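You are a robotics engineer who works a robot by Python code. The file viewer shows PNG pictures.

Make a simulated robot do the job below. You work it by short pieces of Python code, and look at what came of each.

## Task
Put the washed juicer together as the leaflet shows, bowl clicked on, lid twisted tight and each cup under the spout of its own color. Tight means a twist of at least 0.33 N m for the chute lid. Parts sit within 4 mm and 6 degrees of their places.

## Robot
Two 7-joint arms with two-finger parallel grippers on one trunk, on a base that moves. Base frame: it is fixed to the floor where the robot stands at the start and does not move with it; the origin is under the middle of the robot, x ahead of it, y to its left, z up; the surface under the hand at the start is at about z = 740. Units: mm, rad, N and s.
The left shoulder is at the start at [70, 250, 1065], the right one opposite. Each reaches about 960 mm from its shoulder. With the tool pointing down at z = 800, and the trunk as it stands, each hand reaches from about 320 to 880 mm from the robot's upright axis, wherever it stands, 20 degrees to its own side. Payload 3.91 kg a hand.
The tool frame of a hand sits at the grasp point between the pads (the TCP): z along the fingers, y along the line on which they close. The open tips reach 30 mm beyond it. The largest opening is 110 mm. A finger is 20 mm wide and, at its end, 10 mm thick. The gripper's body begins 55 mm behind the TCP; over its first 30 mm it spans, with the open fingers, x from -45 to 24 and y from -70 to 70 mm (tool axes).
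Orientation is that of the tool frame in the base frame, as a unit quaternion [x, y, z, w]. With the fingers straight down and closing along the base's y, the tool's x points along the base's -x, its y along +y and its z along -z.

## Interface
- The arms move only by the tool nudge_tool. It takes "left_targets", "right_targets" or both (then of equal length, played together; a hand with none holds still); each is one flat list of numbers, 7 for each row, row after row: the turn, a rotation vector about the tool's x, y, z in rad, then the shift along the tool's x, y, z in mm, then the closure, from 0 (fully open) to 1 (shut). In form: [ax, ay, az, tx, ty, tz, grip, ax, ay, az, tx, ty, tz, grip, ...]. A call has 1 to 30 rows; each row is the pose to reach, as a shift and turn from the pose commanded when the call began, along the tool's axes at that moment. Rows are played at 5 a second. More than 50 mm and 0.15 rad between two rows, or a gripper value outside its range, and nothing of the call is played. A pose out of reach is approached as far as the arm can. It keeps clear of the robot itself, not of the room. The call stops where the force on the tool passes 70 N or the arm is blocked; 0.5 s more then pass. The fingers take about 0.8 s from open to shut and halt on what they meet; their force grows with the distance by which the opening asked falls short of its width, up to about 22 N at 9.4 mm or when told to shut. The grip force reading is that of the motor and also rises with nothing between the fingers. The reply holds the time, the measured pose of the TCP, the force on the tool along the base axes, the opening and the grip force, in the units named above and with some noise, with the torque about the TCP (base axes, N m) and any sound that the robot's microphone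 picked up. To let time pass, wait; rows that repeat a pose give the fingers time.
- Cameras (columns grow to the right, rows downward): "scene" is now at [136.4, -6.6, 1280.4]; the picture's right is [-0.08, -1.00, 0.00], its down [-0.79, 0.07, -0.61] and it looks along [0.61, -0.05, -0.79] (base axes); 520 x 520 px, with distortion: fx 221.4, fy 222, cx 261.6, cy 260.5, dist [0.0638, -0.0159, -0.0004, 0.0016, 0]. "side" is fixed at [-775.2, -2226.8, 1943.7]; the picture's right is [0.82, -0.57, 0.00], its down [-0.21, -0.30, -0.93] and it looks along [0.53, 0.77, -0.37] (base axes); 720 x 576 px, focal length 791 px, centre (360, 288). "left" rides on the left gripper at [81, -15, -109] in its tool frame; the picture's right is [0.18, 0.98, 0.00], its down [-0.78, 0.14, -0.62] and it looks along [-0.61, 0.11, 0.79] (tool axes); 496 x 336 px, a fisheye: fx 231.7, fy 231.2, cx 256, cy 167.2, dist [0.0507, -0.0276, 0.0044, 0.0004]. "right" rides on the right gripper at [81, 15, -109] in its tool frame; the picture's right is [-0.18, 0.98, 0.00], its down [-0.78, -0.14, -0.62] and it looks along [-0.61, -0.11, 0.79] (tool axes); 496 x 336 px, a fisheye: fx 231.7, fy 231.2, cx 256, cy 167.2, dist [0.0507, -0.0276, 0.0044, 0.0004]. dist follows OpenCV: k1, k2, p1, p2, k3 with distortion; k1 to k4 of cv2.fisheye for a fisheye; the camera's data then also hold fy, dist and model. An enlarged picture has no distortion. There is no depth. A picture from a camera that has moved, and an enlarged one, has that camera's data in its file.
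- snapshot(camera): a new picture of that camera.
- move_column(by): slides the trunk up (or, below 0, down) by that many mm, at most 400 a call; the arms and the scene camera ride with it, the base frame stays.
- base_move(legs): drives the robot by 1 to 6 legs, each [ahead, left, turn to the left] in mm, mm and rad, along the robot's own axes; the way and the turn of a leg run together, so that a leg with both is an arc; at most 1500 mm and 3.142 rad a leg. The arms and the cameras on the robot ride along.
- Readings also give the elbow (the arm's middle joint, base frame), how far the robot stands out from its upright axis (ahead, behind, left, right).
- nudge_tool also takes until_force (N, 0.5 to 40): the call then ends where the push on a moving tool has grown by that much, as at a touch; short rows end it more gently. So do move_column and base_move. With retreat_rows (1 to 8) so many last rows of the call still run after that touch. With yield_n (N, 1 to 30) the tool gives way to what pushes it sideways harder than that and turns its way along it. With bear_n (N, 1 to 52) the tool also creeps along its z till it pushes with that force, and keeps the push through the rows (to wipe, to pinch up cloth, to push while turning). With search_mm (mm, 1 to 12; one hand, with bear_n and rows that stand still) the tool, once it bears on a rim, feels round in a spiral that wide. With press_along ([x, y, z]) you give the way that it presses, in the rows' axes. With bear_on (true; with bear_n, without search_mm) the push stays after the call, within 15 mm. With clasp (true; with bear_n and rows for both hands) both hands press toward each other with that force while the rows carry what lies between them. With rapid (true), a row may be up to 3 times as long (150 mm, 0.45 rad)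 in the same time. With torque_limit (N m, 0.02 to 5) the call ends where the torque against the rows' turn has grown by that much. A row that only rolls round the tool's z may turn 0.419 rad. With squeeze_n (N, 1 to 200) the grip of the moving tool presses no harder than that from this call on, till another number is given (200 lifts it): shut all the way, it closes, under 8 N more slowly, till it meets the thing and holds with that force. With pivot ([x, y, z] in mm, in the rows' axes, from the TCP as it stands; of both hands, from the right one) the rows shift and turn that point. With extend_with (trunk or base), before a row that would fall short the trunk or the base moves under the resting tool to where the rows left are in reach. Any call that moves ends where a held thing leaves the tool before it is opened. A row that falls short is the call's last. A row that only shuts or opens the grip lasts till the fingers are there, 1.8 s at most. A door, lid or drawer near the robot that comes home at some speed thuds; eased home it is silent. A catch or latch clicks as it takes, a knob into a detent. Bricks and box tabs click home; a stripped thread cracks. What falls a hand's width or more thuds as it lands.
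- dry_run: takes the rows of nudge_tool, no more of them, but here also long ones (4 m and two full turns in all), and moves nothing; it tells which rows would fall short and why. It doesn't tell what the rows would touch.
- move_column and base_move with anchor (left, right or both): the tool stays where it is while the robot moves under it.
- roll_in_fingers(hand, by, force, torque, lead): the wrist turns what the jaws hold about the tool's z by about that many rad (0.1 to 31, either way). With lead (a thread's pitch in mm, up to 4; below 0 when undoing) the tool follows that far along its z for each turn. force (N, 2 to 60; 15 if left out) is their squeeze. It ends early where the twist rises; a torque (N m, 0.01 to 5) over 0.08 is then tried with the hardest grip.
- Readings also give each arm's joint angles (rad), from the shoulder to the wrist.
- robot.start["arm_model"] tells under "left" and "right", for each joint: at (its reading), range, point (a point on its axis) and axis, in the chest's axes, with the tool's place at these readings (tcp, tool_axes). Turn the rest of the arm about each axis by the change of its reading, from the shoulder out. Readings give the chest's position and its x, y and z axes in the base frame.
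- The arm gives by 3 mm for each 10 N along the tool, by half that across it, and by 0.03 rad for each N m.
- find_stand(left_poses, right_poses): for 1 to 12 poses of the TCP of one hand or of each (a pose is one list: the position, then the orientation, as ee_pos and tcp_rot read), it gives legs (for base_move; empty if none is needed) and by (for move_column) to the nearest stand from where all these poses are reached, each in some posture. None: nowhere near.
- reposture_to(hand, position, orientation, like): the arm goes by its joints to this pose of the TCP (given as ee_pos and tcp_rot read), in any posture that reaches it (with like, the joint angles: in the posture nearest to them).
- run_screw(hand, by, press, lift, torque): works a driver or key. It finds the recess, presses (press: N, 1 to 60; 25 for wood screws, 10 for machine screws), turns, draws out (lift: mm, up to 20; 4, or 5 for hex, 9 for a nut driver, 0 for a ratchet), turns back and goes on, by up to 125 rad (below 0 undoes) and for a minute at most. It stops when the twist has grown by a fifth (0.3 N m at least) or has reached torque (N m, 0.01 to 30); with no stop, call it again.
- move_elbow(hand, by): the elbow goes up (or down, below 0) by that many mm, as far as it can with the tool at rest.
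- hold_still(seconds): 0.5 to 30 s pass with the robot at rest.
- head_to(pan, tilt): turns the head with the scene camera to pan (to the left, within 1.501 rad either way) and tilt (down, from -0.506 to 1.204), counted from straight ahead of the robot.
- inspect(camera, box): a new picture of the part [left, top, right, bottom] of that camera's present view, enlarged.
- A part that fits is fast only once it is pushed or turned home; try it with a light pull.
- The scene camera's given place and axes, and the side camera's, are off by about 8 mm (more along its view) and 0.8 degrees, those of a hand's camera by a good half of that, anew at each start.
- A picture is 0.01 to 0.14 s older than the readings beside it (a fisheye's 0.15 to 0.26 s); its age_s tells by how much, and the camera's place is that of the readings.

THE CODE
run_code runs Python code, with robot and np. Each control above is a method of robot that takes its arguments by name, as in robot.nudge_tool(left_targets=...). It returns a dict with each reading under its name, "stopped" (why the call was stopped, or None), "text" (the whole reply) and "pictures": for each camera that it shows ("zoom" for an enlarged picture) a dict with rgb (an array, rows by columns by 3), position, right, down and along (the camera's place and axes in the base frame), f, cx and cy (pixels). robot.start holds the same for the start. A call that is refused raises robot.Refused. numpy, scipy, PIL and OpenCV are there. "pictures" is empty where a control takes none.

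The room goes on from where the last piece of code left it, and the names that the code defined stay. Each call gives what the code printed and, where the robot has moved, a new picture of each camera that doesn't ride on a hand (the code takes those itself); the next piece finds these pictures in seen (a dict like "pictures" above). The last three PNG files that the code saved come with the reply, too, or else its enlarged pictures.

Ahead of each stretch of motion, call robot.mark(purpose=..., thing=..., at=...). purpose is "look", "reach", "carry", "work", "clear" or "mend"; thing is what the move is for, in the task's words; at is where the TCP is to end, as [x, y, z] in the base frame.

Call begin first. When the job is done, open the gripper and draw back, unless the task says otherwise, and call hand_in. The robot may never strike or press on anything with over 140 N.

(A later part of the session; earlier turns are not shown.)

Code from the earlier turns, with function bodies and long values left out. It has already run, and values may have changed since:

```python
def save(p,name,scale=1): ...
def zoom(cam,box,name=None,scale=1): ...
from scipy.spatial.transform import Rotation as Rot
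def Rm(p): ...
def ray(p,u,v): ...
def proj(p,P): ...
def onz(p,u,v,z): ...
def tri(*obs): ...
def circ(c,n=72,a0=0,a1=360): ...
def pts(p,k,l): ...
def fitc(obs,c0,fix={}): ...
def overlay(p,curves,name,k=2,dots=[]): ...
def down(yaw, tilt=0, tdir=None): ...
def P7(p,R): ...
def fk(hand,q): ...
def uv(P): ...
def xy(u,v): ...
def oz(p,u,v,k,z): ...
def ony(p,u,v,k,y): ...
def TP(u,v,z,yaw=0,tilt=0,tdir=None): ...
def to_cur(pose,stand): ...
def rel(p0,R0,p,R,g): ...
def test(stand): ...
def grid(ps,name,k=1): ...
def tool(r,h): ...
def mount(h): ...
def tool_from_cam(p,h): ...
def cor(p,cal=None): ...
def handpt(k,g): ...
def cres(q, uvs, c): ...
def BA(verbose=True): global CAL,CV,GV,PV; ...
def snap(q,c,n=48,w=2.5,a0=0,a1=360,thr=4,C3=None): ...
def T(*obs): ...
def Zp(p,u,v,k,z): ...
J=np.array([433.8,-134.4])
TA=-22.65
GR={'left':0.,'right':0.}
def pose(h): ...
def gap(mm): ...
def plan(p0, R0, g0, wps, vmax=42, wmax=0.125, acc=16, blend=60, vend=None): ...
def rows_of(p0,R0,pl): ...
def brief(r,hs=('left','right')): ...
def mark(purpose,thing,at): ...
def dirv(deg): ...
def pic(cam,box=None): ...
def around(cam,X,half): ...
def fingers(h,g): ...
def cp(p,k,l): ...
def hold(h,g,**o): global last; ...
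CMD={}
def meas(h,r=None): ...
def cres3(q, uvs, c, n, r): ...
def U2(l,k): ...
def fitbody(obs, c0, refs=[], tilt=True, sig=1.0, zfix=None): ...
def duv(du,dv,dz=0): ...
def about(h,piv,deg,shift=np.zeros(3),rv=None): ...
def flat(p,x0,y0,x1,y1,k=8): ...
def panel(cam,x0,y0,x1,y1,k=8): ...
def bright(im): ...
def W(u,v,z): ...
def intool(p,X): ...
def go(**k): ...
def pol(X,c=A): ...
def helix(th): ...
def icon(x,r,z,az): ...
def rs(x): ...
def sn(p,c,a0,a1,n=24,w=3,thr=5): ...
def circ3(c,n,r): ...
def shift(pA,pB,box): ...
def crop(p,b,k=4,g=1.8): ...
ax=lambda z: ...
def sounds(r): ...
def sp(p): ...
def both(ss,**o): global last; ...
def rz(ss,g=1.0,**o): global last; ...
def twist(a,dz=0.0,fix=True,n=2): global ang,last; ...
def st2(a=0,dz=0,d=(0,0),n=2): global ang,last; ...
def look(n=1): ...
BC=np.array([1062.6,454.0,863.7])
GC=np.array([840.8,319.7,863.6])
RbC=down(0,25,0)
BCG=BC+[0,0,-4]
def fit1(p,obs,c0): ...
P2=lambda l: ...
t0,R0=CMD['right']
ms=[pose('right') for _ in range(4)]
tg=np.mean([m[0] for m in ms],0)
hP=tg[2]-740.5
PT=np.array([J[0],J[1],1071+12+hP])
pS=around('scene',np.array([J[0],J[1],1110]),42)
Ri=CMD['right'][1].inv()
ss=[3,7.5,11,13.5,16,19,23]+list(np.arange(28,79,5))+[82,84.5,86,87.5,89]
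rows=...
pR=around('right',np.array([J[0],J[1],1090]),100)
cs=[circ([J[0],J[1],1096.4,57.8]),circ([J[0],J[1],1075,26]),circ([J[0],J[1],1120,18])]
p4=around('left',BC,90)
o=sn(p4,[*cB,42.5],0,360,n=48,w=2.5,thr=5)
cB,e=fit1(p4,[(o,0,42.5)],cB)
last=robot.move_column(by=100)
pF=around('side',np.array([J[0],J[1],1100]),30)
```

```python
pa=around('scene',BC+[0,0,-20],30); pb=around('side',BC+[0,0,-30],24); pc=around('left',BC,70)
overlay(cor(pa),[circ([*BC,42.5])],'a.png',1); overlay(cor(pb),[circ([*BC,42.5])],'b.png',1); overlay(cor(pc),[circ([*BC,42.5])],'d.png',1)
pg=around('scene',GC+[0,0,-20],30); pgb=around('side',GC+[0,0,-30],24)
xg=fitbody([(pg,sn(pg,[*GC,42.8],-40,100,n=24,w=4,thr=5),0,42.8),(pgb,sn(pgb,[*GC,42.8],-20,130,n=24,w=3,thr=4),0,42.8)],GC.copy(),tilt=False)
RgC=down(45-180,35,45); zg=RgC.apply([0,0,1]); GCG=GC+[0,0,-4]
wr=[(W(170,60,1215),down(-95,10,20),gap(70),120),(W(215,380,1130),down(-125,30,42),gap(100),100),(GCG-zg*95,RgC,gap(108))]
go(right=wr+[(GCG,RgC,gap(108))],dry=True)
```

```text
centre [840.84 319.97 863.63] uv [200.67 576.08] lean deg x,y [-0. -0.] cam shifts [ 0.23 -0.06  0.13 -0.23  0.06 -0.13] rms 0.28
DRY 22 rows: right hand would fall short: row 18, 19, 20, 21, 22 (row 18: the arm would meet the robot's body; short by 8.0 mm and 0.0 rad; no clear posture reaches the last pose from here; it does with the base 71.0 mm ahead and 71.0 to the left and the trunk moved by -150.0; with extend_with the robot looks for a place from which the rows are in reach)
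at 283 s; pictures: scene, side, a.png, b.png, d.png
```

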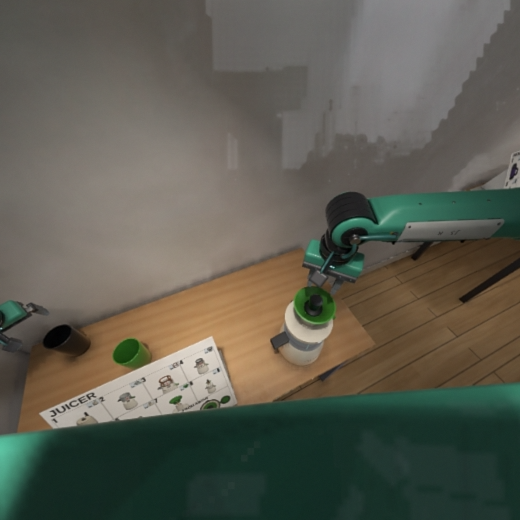

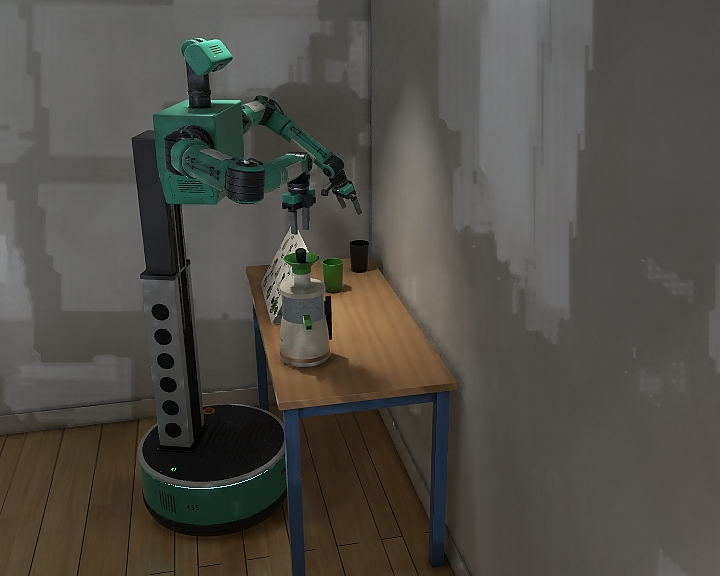

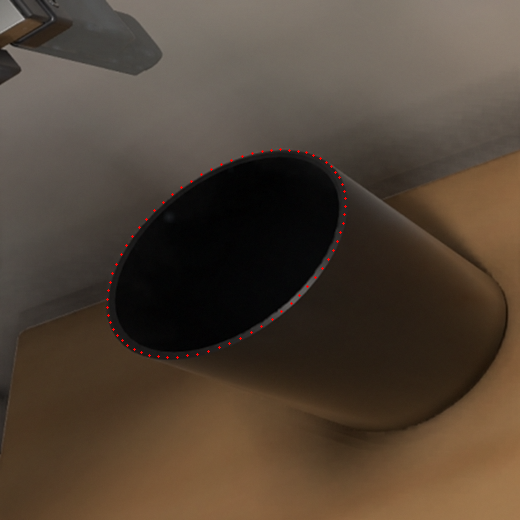

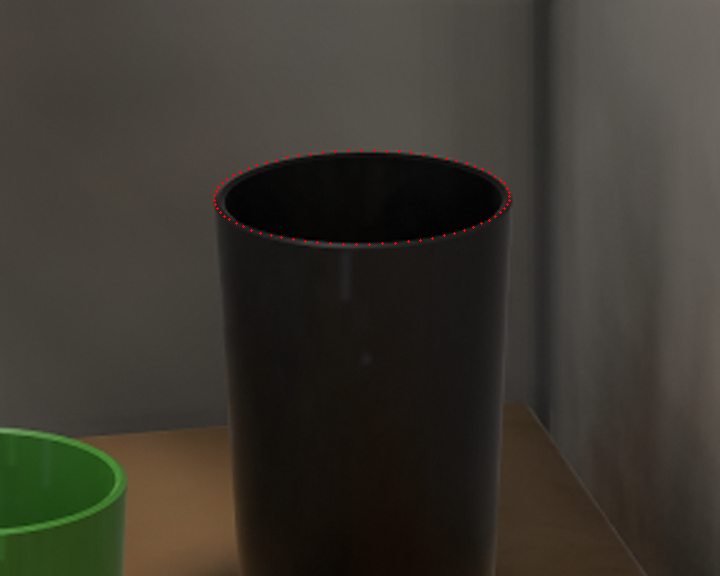

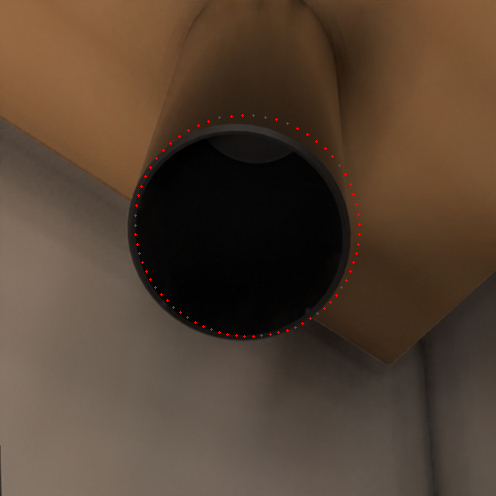

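```python
P7=lambda p,R:[*[float(x) for x in p],*[float(x) for x in R.as_quat()]]
GP=W(0,-136.5,859.6); BP=W(0,136.5,859.7)
RgP=down(TA-90,35,TA+90); RbP=down(TA-90,25,TA-90)
for td,tl in [(21,30),(33,35),(45,35),(67,35)]:
    R=down(td-180,tl,td)
    r=robot.find_stand(left_poses=[P7(BCG,RbC),P7(BP,RbP)],right_poses=[P7(GCG,R),P7(GCG+[0,0,150],R),P7(GP,RgP)])
    print(td,tl,None if r is None else r['text'].replace('\n',' | '))
am=robot.start['arm_model']; print(am['right'])
```

```text
21 30 legs: [[75.0, 150.0, 0.0]] | by: -100.0
33 35 legs: [[75.0, 75.0, 0.0]] | by: -200.0
45 35 legs: [[75.0, 75.0, 0.0]] | by: -200.0
67 35 legs: [[75.0, 150.0, 0.0]] | by: -100.0
{'at': [1.74603, 0.65537, -1.04685, 2.12616, -1.08472, 2.00887, -1.52315], 'range': [[-1.15192, 2.96706], [-0.40143, 2.56563], [-2.56563, 2.56563], [0.03491, 2.51327], [-2.86234, 2.86234], [-2.00713, 2.00713], [-3.00197, 3.00197]], 'point': [[65.8, -174.7, 0.5], [65.8, -250.3, 0.5], [159.4, -323.5, 17.5], [386.5, -480.4, 68.7], [398.8, -376.4, 127.5], [387.3, -148.8, 234.1], [387.7, -148.8, 179.1]], 'axis': [[0.0, -1.0, -0.0003], [0.1782, 0.0003, -0.984], [0.7801, -0.6095, 0.1411], [-0.4543, -0.3968, 0.7976], [-0.0458, 0.9045, 0.4239], [-0.9989, -0.0474, -0.0068], [0.0068, 0.0001, -1.0]], 'slides': [False, False, False, False, False, False, False], 'tcp': [388.6, -148.8, 44.1], 'tool_axes': [[-1.0, 0.0002, -0.0068], [0.0002, 1.0, 0.0001], [0.0068, 0.0001, -1.0]]}
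at 283 s; pictures: scene, side
```

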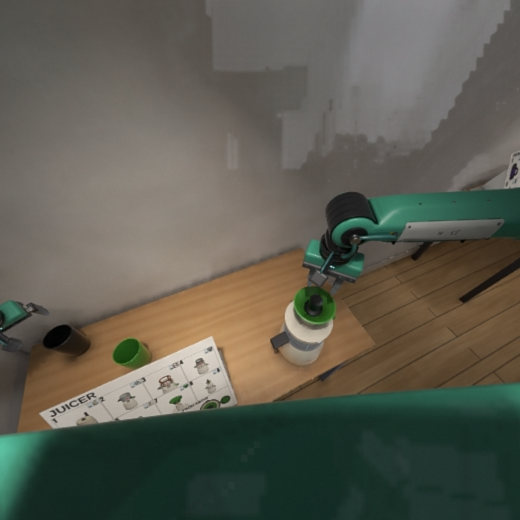

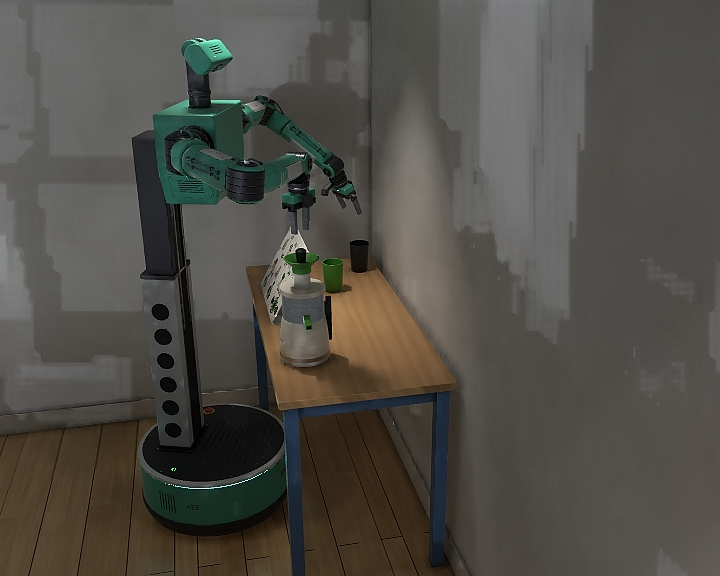

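```python
GC=np.array([840.8,319.9,863.6]); GCG=GC+[0,0,-4]
RgL=down(TA-80,25,TA-80); zl=RgL.apply([0,0,1]); zg=RgP.apply([0,0,1])
REL=W(230,-35,859.6)
wl=[(GCG-zl*100+[0,0,25],RgL,gap(108),30),(GCG-zl*62,RgL,gap(108))]
wr=[(W(130,-130,1205),down(-95,15,TA+90),gap(80),90),(REL-zg*140,RgP,gap(108))]
go(left=wl+[(GCG,RgL,gap(108)),(GCG+[0,0,20],RgL,gap(108)),(W(225,300,880),RgL,gap(108)),(REL,RgL,gap(108))],dry=True,pk=dict(vmax=48))
go(right=wr+[(REL,RgP,gap(108)),(W(150,-152,872),RgP,gap(108)),(GP,RgP,gap(108))],dry=True,pk=dict(vmax=48))
```

```text
Traceback (most recent call last):
  File "code150", line 6, in <module>
    go(left=wl+[(GCG,RgL,gap(108)),(GCG+[0,0,20],RgL,gap(108)),(W(225,300,880),RgL,gap(108)),(REL,RgL,gap(108))],dry=True,pk=dict(vmax=48))
    ~~^^^^^^^^^^^^^^^^^^^^^^^^^^^^^^^^^^^^^^^^^^^^^^^^^^^^^^^^^^^^^^^^^^^^^^^^^^^^^^^^^^^^^^^^^^^^^^^^^^^^^^^^^^^^^^^^^^^^^^^^^^^^^^^^^^^^^
  File "code48", line 4, in go
    r=_go(**k)
  File "code36", line 13, in go
    assert N<=30,('rows',N)
           ^^^^^
AssertionError: ('rows', 32)
at 283 s; pictures: none, as the robot has not moved
```

```python
def chk(h,wps):
    print(h,robot.dry_run(**{h+'_targets':rows_of(*CMD[h],[(np.array(w[0]),w[1],w[2]) for w in wps])})['text'])
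g=gap(108)
RbC=down(-15,25,-15); zc=RbC.apply([0,0,1])
chk('left',wl+[(GCG,RgL,g),(GCG+[0,0,20],RgL,g),(W(225,300,880),RgL,g),(REL,RgL,g),(REL-zl*80,RgL,g),(W(310,400,1000),down(-55,25,-55),g),(BCG-zc*70,RbC,g),(BCG,RbC,g),(W(290,560,885),down(-50,25,-50),g),(W(215,230,880),RbP,g),(W(10,155,872),RbP,g),(BP,RbP,g)])
chk('right',wr+[(REL,RgP,g),(W(150,-152,872),RgP,g),(GP,RgP,g),(GP-zg*90,RgP,g)])
```

```text
left every row is in reach
right every row is in reach
at 283 s; pictures: scene, side
```

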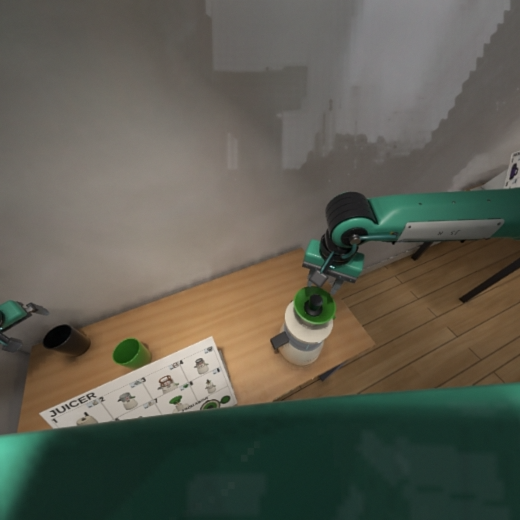

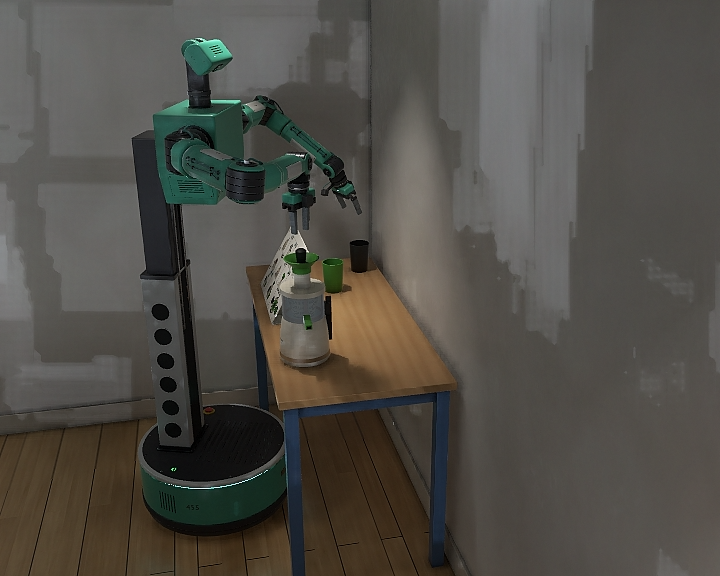

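```python
mark('reach','green cup',GCG)
go(left=wl,right=wr)
print(uv(last['left_elbow']),uv(last['right_elbow']))
p4=around('left',GC,100); o=sn(p4,[*GC,42.8],0,360,n=48,w=9,thr=8)
overlay(cor(p4),[circ([*GC,42.8])],'d.png',2)
```

```text
left pos [845.9, 346.9, 917.9] F [0.1, 0.7, 0.0] T [-0.02, -0.01, 0.01] gap 106.8 gf 0.2 q [0.768, 1.363, -1.693, 1.733, 1.691, -0.38, -0.953] elbow [781.7, 654.6, 1376.4]
right pos [601.6, -329.9, 974.3] F [-0.4, 1.0, 0.8] T [-0.01, 0.02, -0.01] gap 106.9 gf 0.0 q [1.073, 0.538, -1.503, 0.93, -1.15, 1.189, -1.745] elbow [240.1, -305.9, 1281.7]
stopped: None | clock 286.8 | ["left joints allow a turn about the tool's z of: [1.92, -4.189]", "right joints allow a turn about the tool's z of: [5.061, -1.222]"]
left meas [845.54 346.41 917.39] err [-0.99  0.94  1.6 ] [ 0.06 -0.05  0.09]
right meas [ 601.65 -329.74  974.41] err [-0.01 -0.36  0.13] [-0.12 -0.11 -0.01]
[ 17.22 862.12] [-112.72 -232.87]
at 287 s; pictures: scene, side, d.png
```

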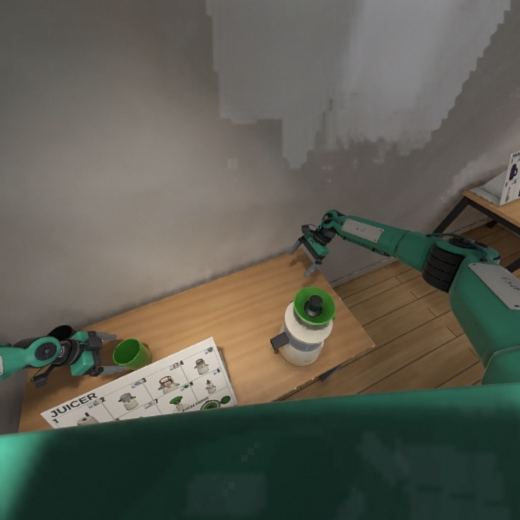

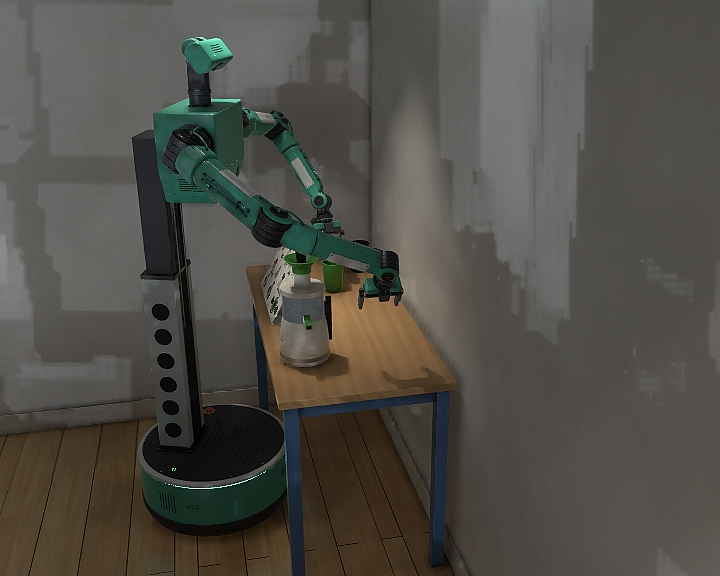

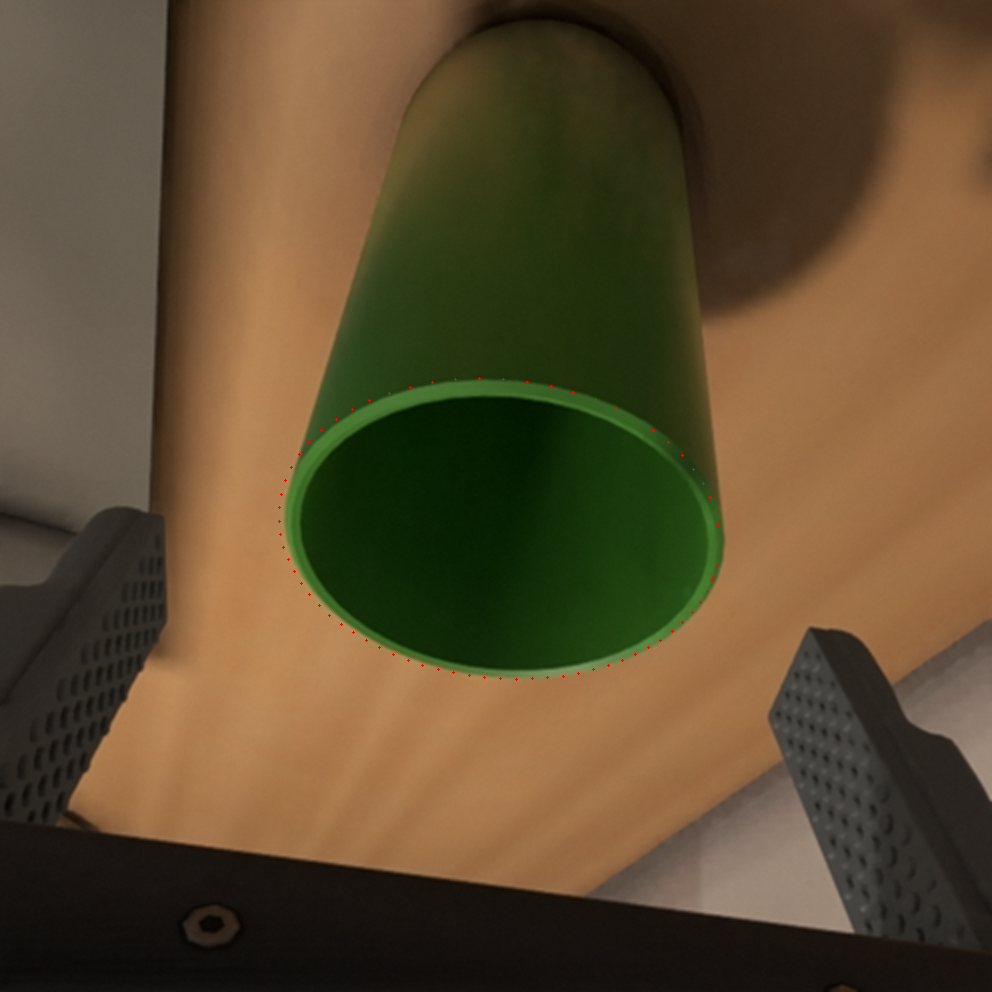

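```python
sh=RgL.apply([0,0.8,0])
go(left=[(GCG+sh,RgL,gap(102))],then={'left':1.0})
ms=[pose('left') for _ in range(4)]; tg=np.mean([m[0] for m in ms],0); print('grip',tg)
RELz=REL.copy(); RELz[2]=tg[2]+0.5
mark('carry','green cup',RELz)
go(left=[(W(212,560,890),RgL,1.0,30),(W(230,-15,888),RgL,1.0,30),(RELz,RgL,1.0)],pk=dict(vmax=42,acc=10,vend=7))
print(uv(last['left_elbow']))
GR_=REL+[0,0,4]
pb=around('side',REL+[0,0,-55],32); overlay(cor(pb),[circ([*GR_,42.8]),circ([GR_[0],GR_[1],741,36])],'b.png',1)
pR=around('right',GR_,80); overlay(cor(pR),[circ([*GR_,42.8])],'c.png',1)
```

```text
left pos [841.1, 319.5, 861.2] F [1.0, 0.8, 0.4] T [0.0, -0.03, 0.01] gap 83.7 gf 21.8 q [0.712, 1.216, -1.696, 1.6, 1.667, -0.323, -0.932] elbow [791.4, 618.7, 1331.0]
stopped: None | clock 289.0 | ["left joints allow a turn about the tool's z of: [2.094, -4.887]"]
left meas [840.86 319.73 860.45] err [-0.72  0.    0.85] [ 0.04 -0.06  0.12]
grip [840.63 319.96 859.71]
left pos [633.3, -255.3, 862.4] F [1.0, 0.7, -1.0] T [0.0, -0.02, 0.05] gap 83.7 gf 21.7 q [0.901, -0.099, -1.552, 0.717, 1.112, -0.709, -0.173] elbow [660.8, 161.4, 1199.2]
stopped: None | clock 294.0 | ["left joints allow a turn about the tool's z of: [2.793, -3.491]"]
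left meas [ 632.61 -255.74  861.08] err [ 0.03 -0.46  0.88] [0.08 0.   0.1 ]
[ 95.58 360.4 ]
at 294 s; pictures: scene, side, b.png, c.png
```

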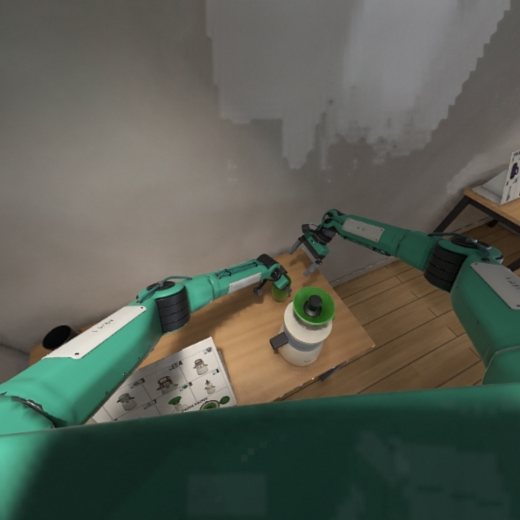

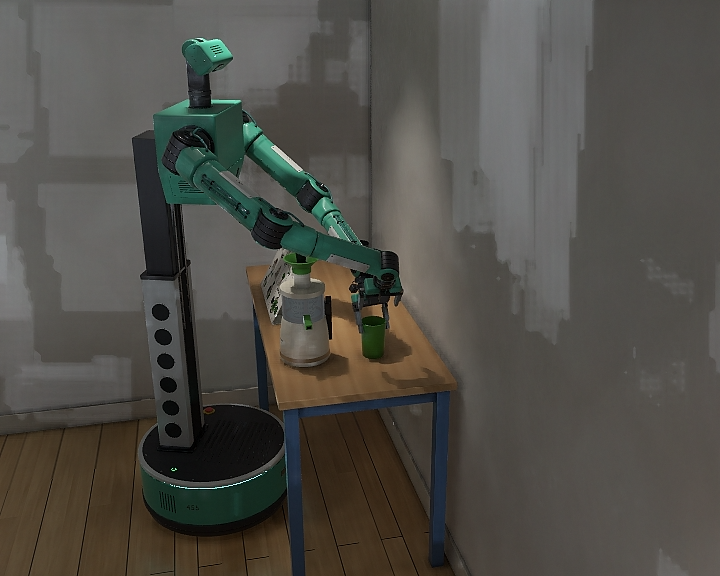

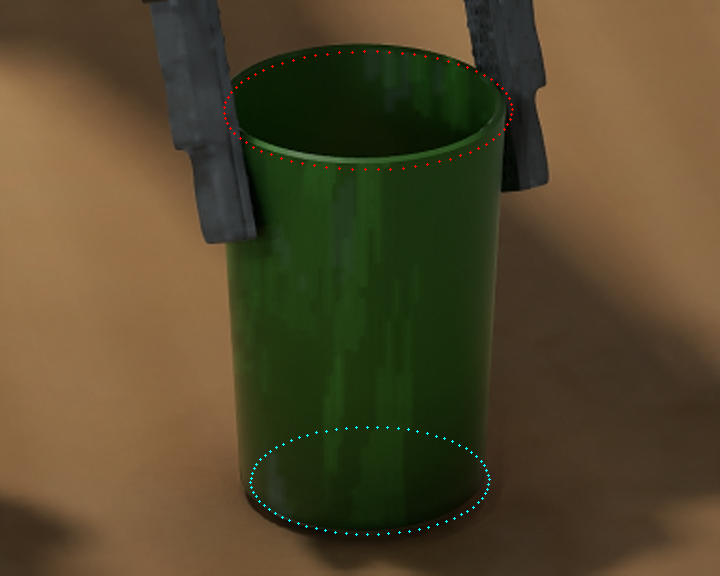

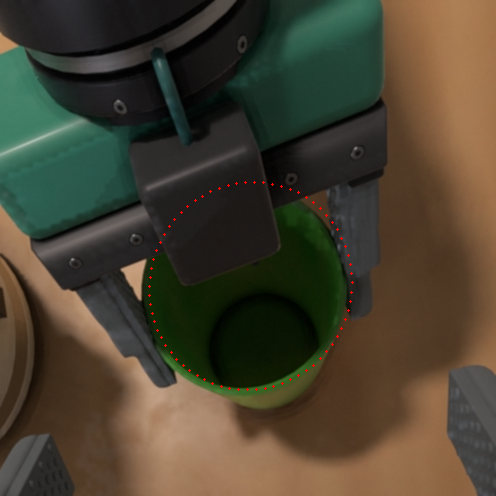

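```python
def play(PL,opts={},gain=0.35):
    global last
    N=max(len(v) for v in PL.values()); assert N<=30,N
    for h in PL: PL[h]=PL[h]+[PL[h][-1]]*(N-len(PL[h]))
    a={h+'_targets':rows_of(*CMD[h],PL[h]) for h in PL}
    t=robot.dry_run(**a)['text']
    if 'every row is in reach' not in t: raise RuntimeError(t)
    last=robot.nudge_tool(**a,**opts); brief(last,list(PL))
    for h in PL:
        GR[h]=PL[h][-1][2]; t,R=meas(h); e=t-PL[h][-1][0]; w=(R*PL[h][-1][1].inv()).as_rotvec(); print(h,'meas',t,'err',e,np.degrees(w))
        CMD[h]=(t,R) if last['stopped'] or np.linalg.norm(e)>8 else (PL[h][-1][0]+gain*e,Rot.from_rotvec(gain*w)*PL[h][-1][1])
g=gap(108); t0,R0=CMD['left']; t1=t0+[0,0,-2.3]
PLl=[(t1,R0,1.0),(t1,R0,g)]+plan(t1,R0,g,[(t1-zl*85,RgL,g,35),(W(310,420,985),down(-55,25,-55),g,120),(BCG-zc*95+[0,0,10],RbC,g,40),(BCG-zc*60,RbC,g)],vmax=46)
PLr=[(*CMD['right'],g)]*2; 
PLr=[(*CMD['right'],g)]*9+plan(*CMD['right'],g,[(REL-zg*62,RgP,g)])
# the opening row is one in which both hands stand
mark('reach','black cup',BCG)
print(len(PLl),len(PLr))
play({'left':PLl,'right':PLr})
print(uv(last['left_elbow']),uv(last['right_elbow']))
pR=around('right',GR_,100); overlay(cor(pR),[circ([*GR_,42.8])],'c.png',2)
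p4=around('left',BC,100); overlay(cor(p4),[circ([*BC,42.5])],'d.png',2)
pb=around('side',REL+[0,0,-55],32); overlay(cor(pb),[circ([*GR_,42.8]),circ([GR_[0],GR_[1],741,36])],'b.png',1)
```

```text
24 13
left pos [1038.6, 459.0, 913.9] F [-0.6, 0.3, 0.2] T [-0.02, 0.02, -0.02] gap 108.1 gf 0.2 q [0.62, 1.353, -1.445, 1.428, 0.888, -0.431, 1.065] elbow [777.1, 656.6, 1361.5]
right pos [618.1, -288.2, 908.8] F [-0.7, 0.8, -0.6] T [0.0, 0.03, -0.03] gap 106.9 gf 0.0 q [0.993, 0.429, -1.508, 0.829, -1.169, 1.112, -1.78] elbow [266.0, -279.3, 1244.9]
stopped: None | clock 300.2 | ["left joints allow a turn about the tool's z of: [4.712, -2.094]", "right joints allow a turn about the tool's z of: [5.061, -1.222]"]
left meas [1038.36  459.01  913.76] err [ 0.25 -1.55 -0.32] [-0.26  0.06 -0.43]
right meas [ 618.29 -288.28  909.61] err [-0.6  -0.18 -0.78] [-0.11 -0.1   0.04]
[ 12.21 862.2 ] [ -99.06 -198.34]
at 300 s; pictures: scene, side, c.png, d.png, b.png
```

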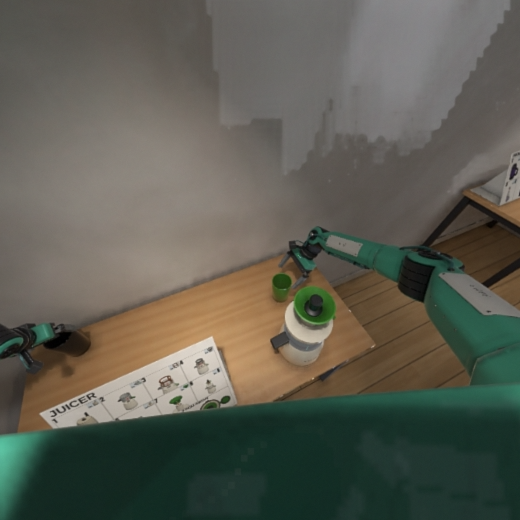

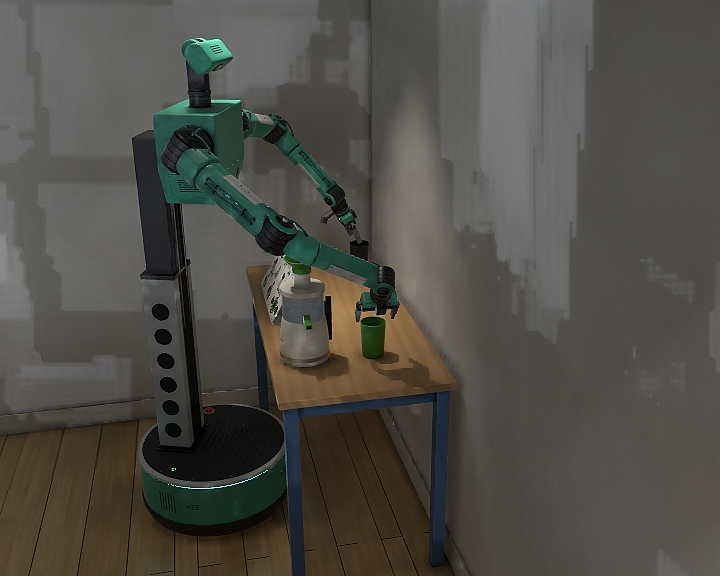

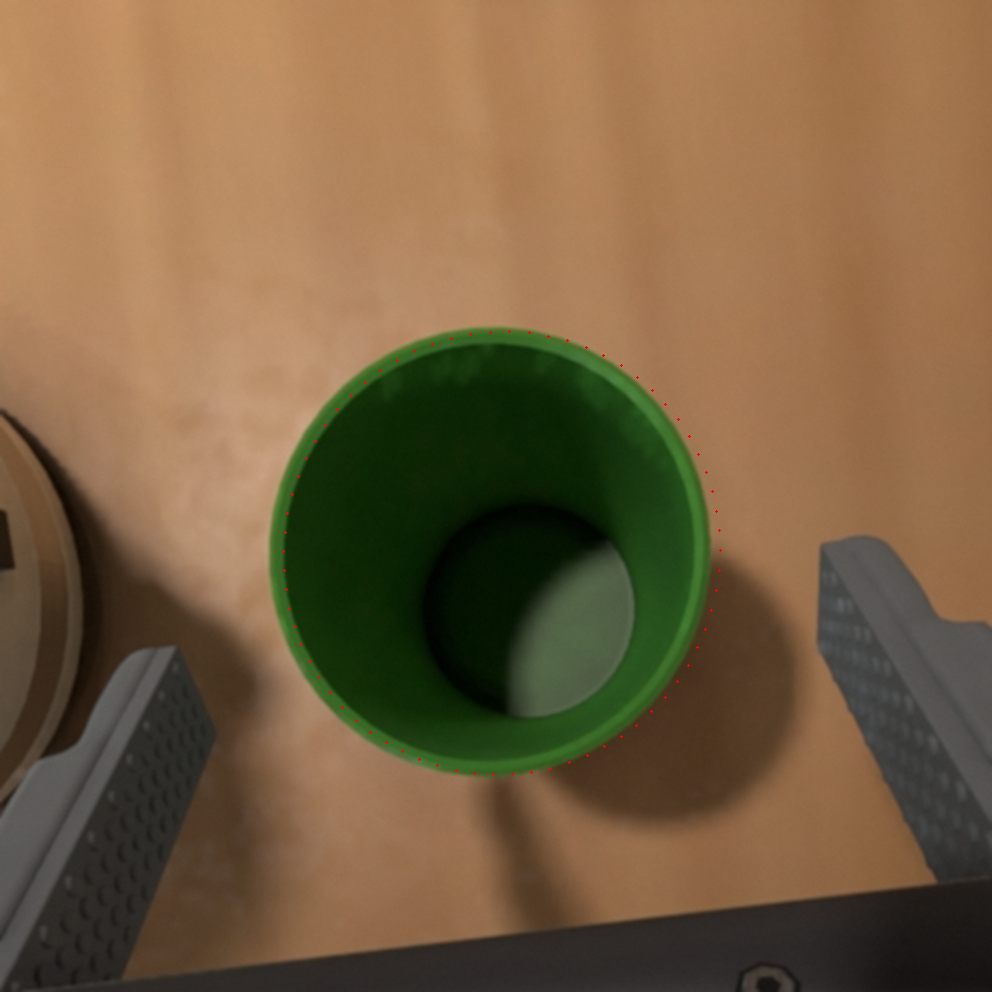

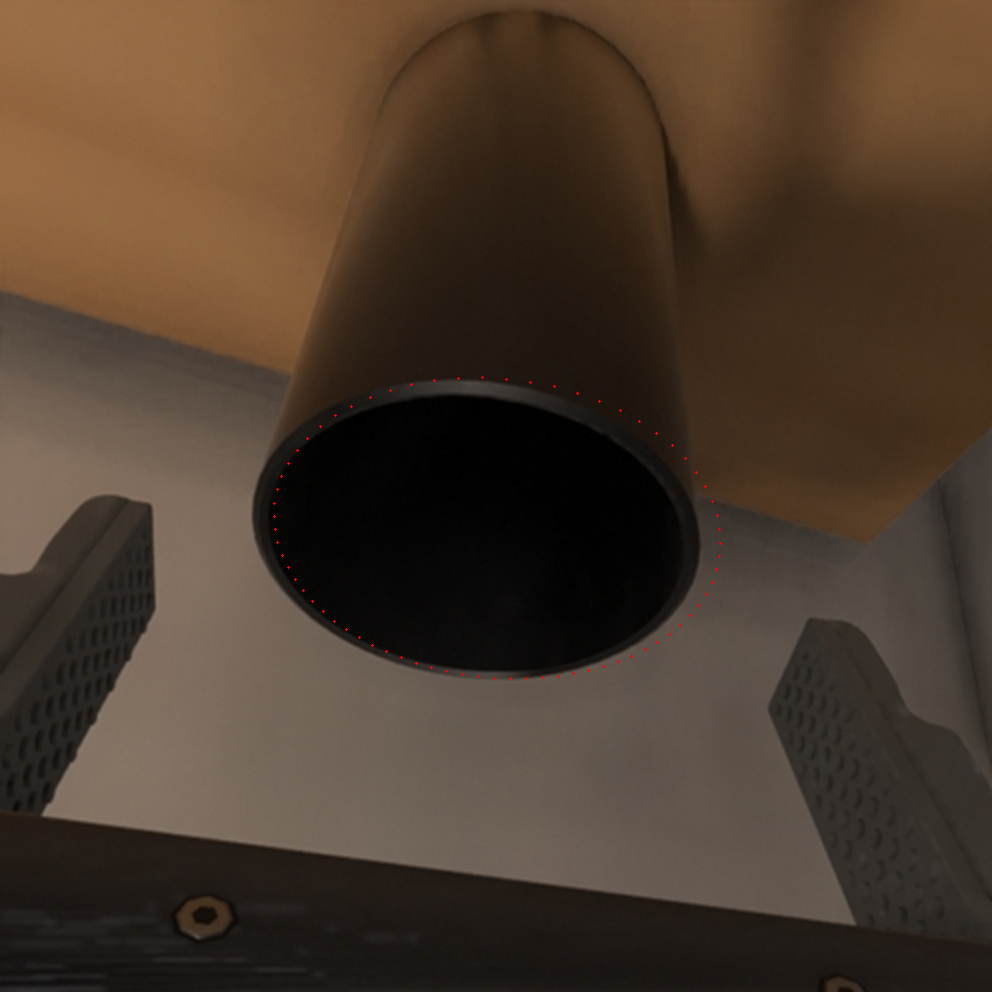

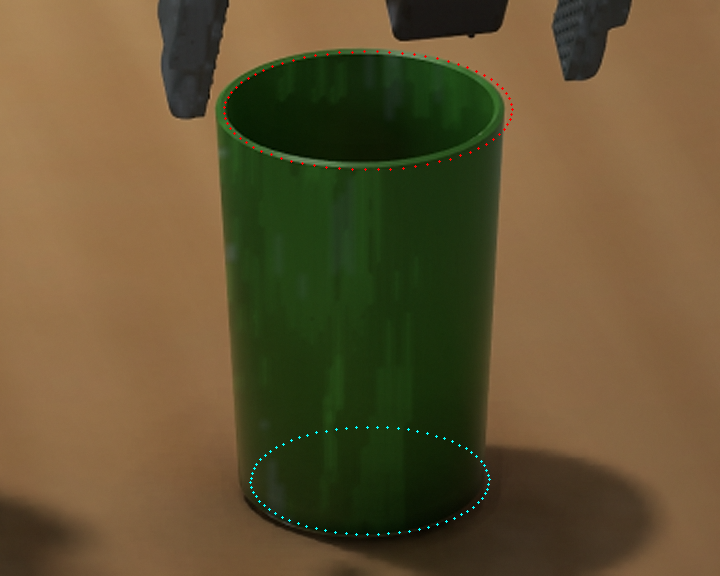

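```python
gR=P2([[270,550],[290,455],[350,380],[420,340],[490,327],[570,342],[640,390],[695,470],[711,550],[690,650],[630,725],[560,765],[490,777],[410,758],[335,705],[285,625]])
cG,e=fit1(pR,[(gR,0,42.8)],GR_); print(cG,uv(cG),e,intool(pR,cG))
bL=P2([[253,515],[275,455],[340,405],[410,384],[470,380],[550,392],[630,432],[682,485],[700,545],[675,610],[600,660],[510,679],[420,669],[330,630],[272,575]])
cB,e=fit1(p4,[(bL,0,42.6)],BC); print(cB,uv(cB),e,intool(p4,cB))
tl_,Rl_=meas('left'); tr_,Rr_=meas('right')
gB=tl_+Rl_.apply(intool(p4,cB)); gG=tr_+Rr_.apply(intool(pR,cG)); print(gB,gG)
gB=np.array([gB[0],gB[1],859.7]); gG=np.array([gG[0],gG[1],859.6])
mark('reach','cups',gB)
go(left=[(gB,RbC,gap(102))],right=[(gG,RgP,gap(102))],then={'left':1.0,'right':1.0})
p4=around('left',BC,130); pR=around('right',GR_,130); save(p4,'d.png'); save(pR,'c.png')
```

```text
[ 630.96 -254.48  865.84] [228.2  -34.89] 1.11 [ 4.05 -1.68 57.19]
[1063.12  450.24  863.57] [355.64 781.9 ] 0.6 [-2.87 -1.55 56.53]
[1063.44  450.24  863.75] [ 630.7  -254.37  865.03]
left pos [1064.2, 451.0, 860.2] F [-1.2, -0.1, 2.1] T [-0.04, -0.02, 0.0] gap 84.3 gf 22.2 q [0.618, 1.197, -1.461, 1.187, 1.0, -0.37, 0.929] elbow [782.9, 619.1, 1312.5]
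right pos [633.0, -255.4, 858.8] F [0.0, 0.2, 0.1] T [0.02, 0.02, 0.03] gap 84.9 gf 21.7 q [0.93, 0.314, -1.506, 0.688, -1.175, 1.072, -1.834] elbow [295.0, -245.0, 1216.1]
stopped: None | clock 302.3 | ["left joints allow a turn about the tool's z of: [5.061, -4.712]", "right joints allow a turn about the tool's z of: [5.061, -1.047]"]
left meas [1064.34  450.94  859.39] err [ 0.91  0.7  -0.31] [ 0.08 -0.04 -0.18]
right meas [ 632.07 -255.43  859.96] err [ 1.37 -1.05  0.36] [ 0.09  0.23 -0.06]
at 302 s; pictures: scene, side, d.png, c.png
```

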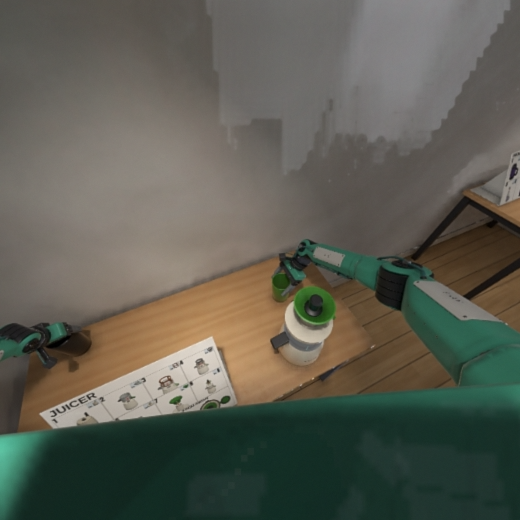

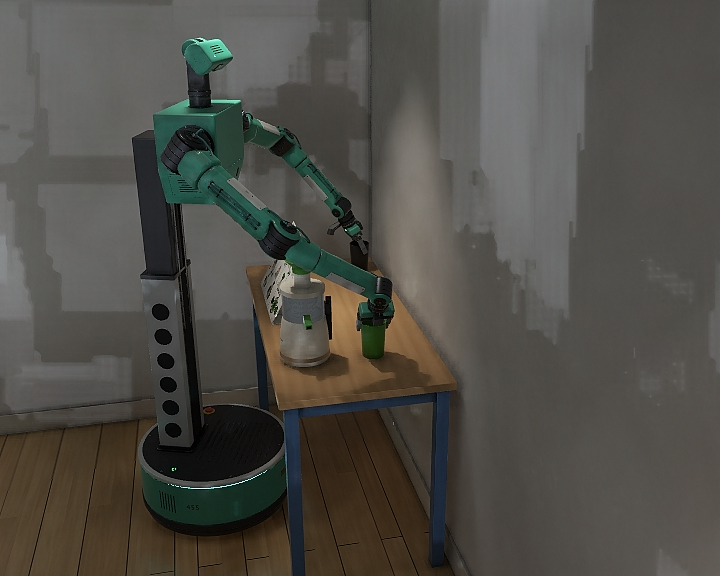

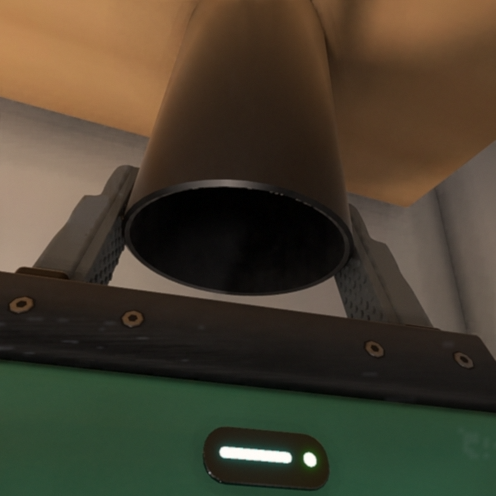

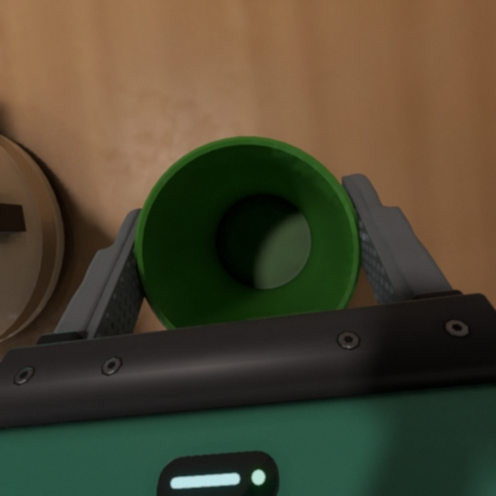

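```python
LP=[W(-77,291,741),W(67,291,1005),W(110,291,741)]
line=lambda a,b:np.linspace(a,b,30)
pa=around('scene',W(0,270,880),62); overlay(cor(pa),[line(LP[0],LP[1]),line(LP[0],LP[2]),line(LP[1],W(67,713,1005))],'a.png',2)
t,R=pose('left'); cc=t+R.apply([92,-17,-123])
pb=around('side',t+R.apply([30,0,-90]),48)
def sph(c,r,p):
    q=cor(p); a=np.linspace(0,2*np.pi,40)[:,None]; return c+r*(np.cos(a)*q['right']+np.sin(a)*q['down'])
overlay(cor(pb),[sph(cc,27,pb),sph(t+R.apply([0,0,-190]),55,pb),np.array([t+R.apply([x,y,z]) for x in(-24,24) for y in (-70,70) for z in np.linspace(-55,-115,7)]),np.array([t+R.apply([-48,y,z]) for y in (-18,18) for z in np.linspace(-60,-120,7)])],'b.png',2)
pc=around('side',W(0,0,860),62)
prof=[(741,84),(780,84),(800,83),(830,80),(860,76),(896,69)]
overlay(cor(pc),[circ([J[0],J[1],z,r]) for z,r in prof],'c.png',1)
```

```text
at 302 s; pictures: a.png, b.png, c.png
```

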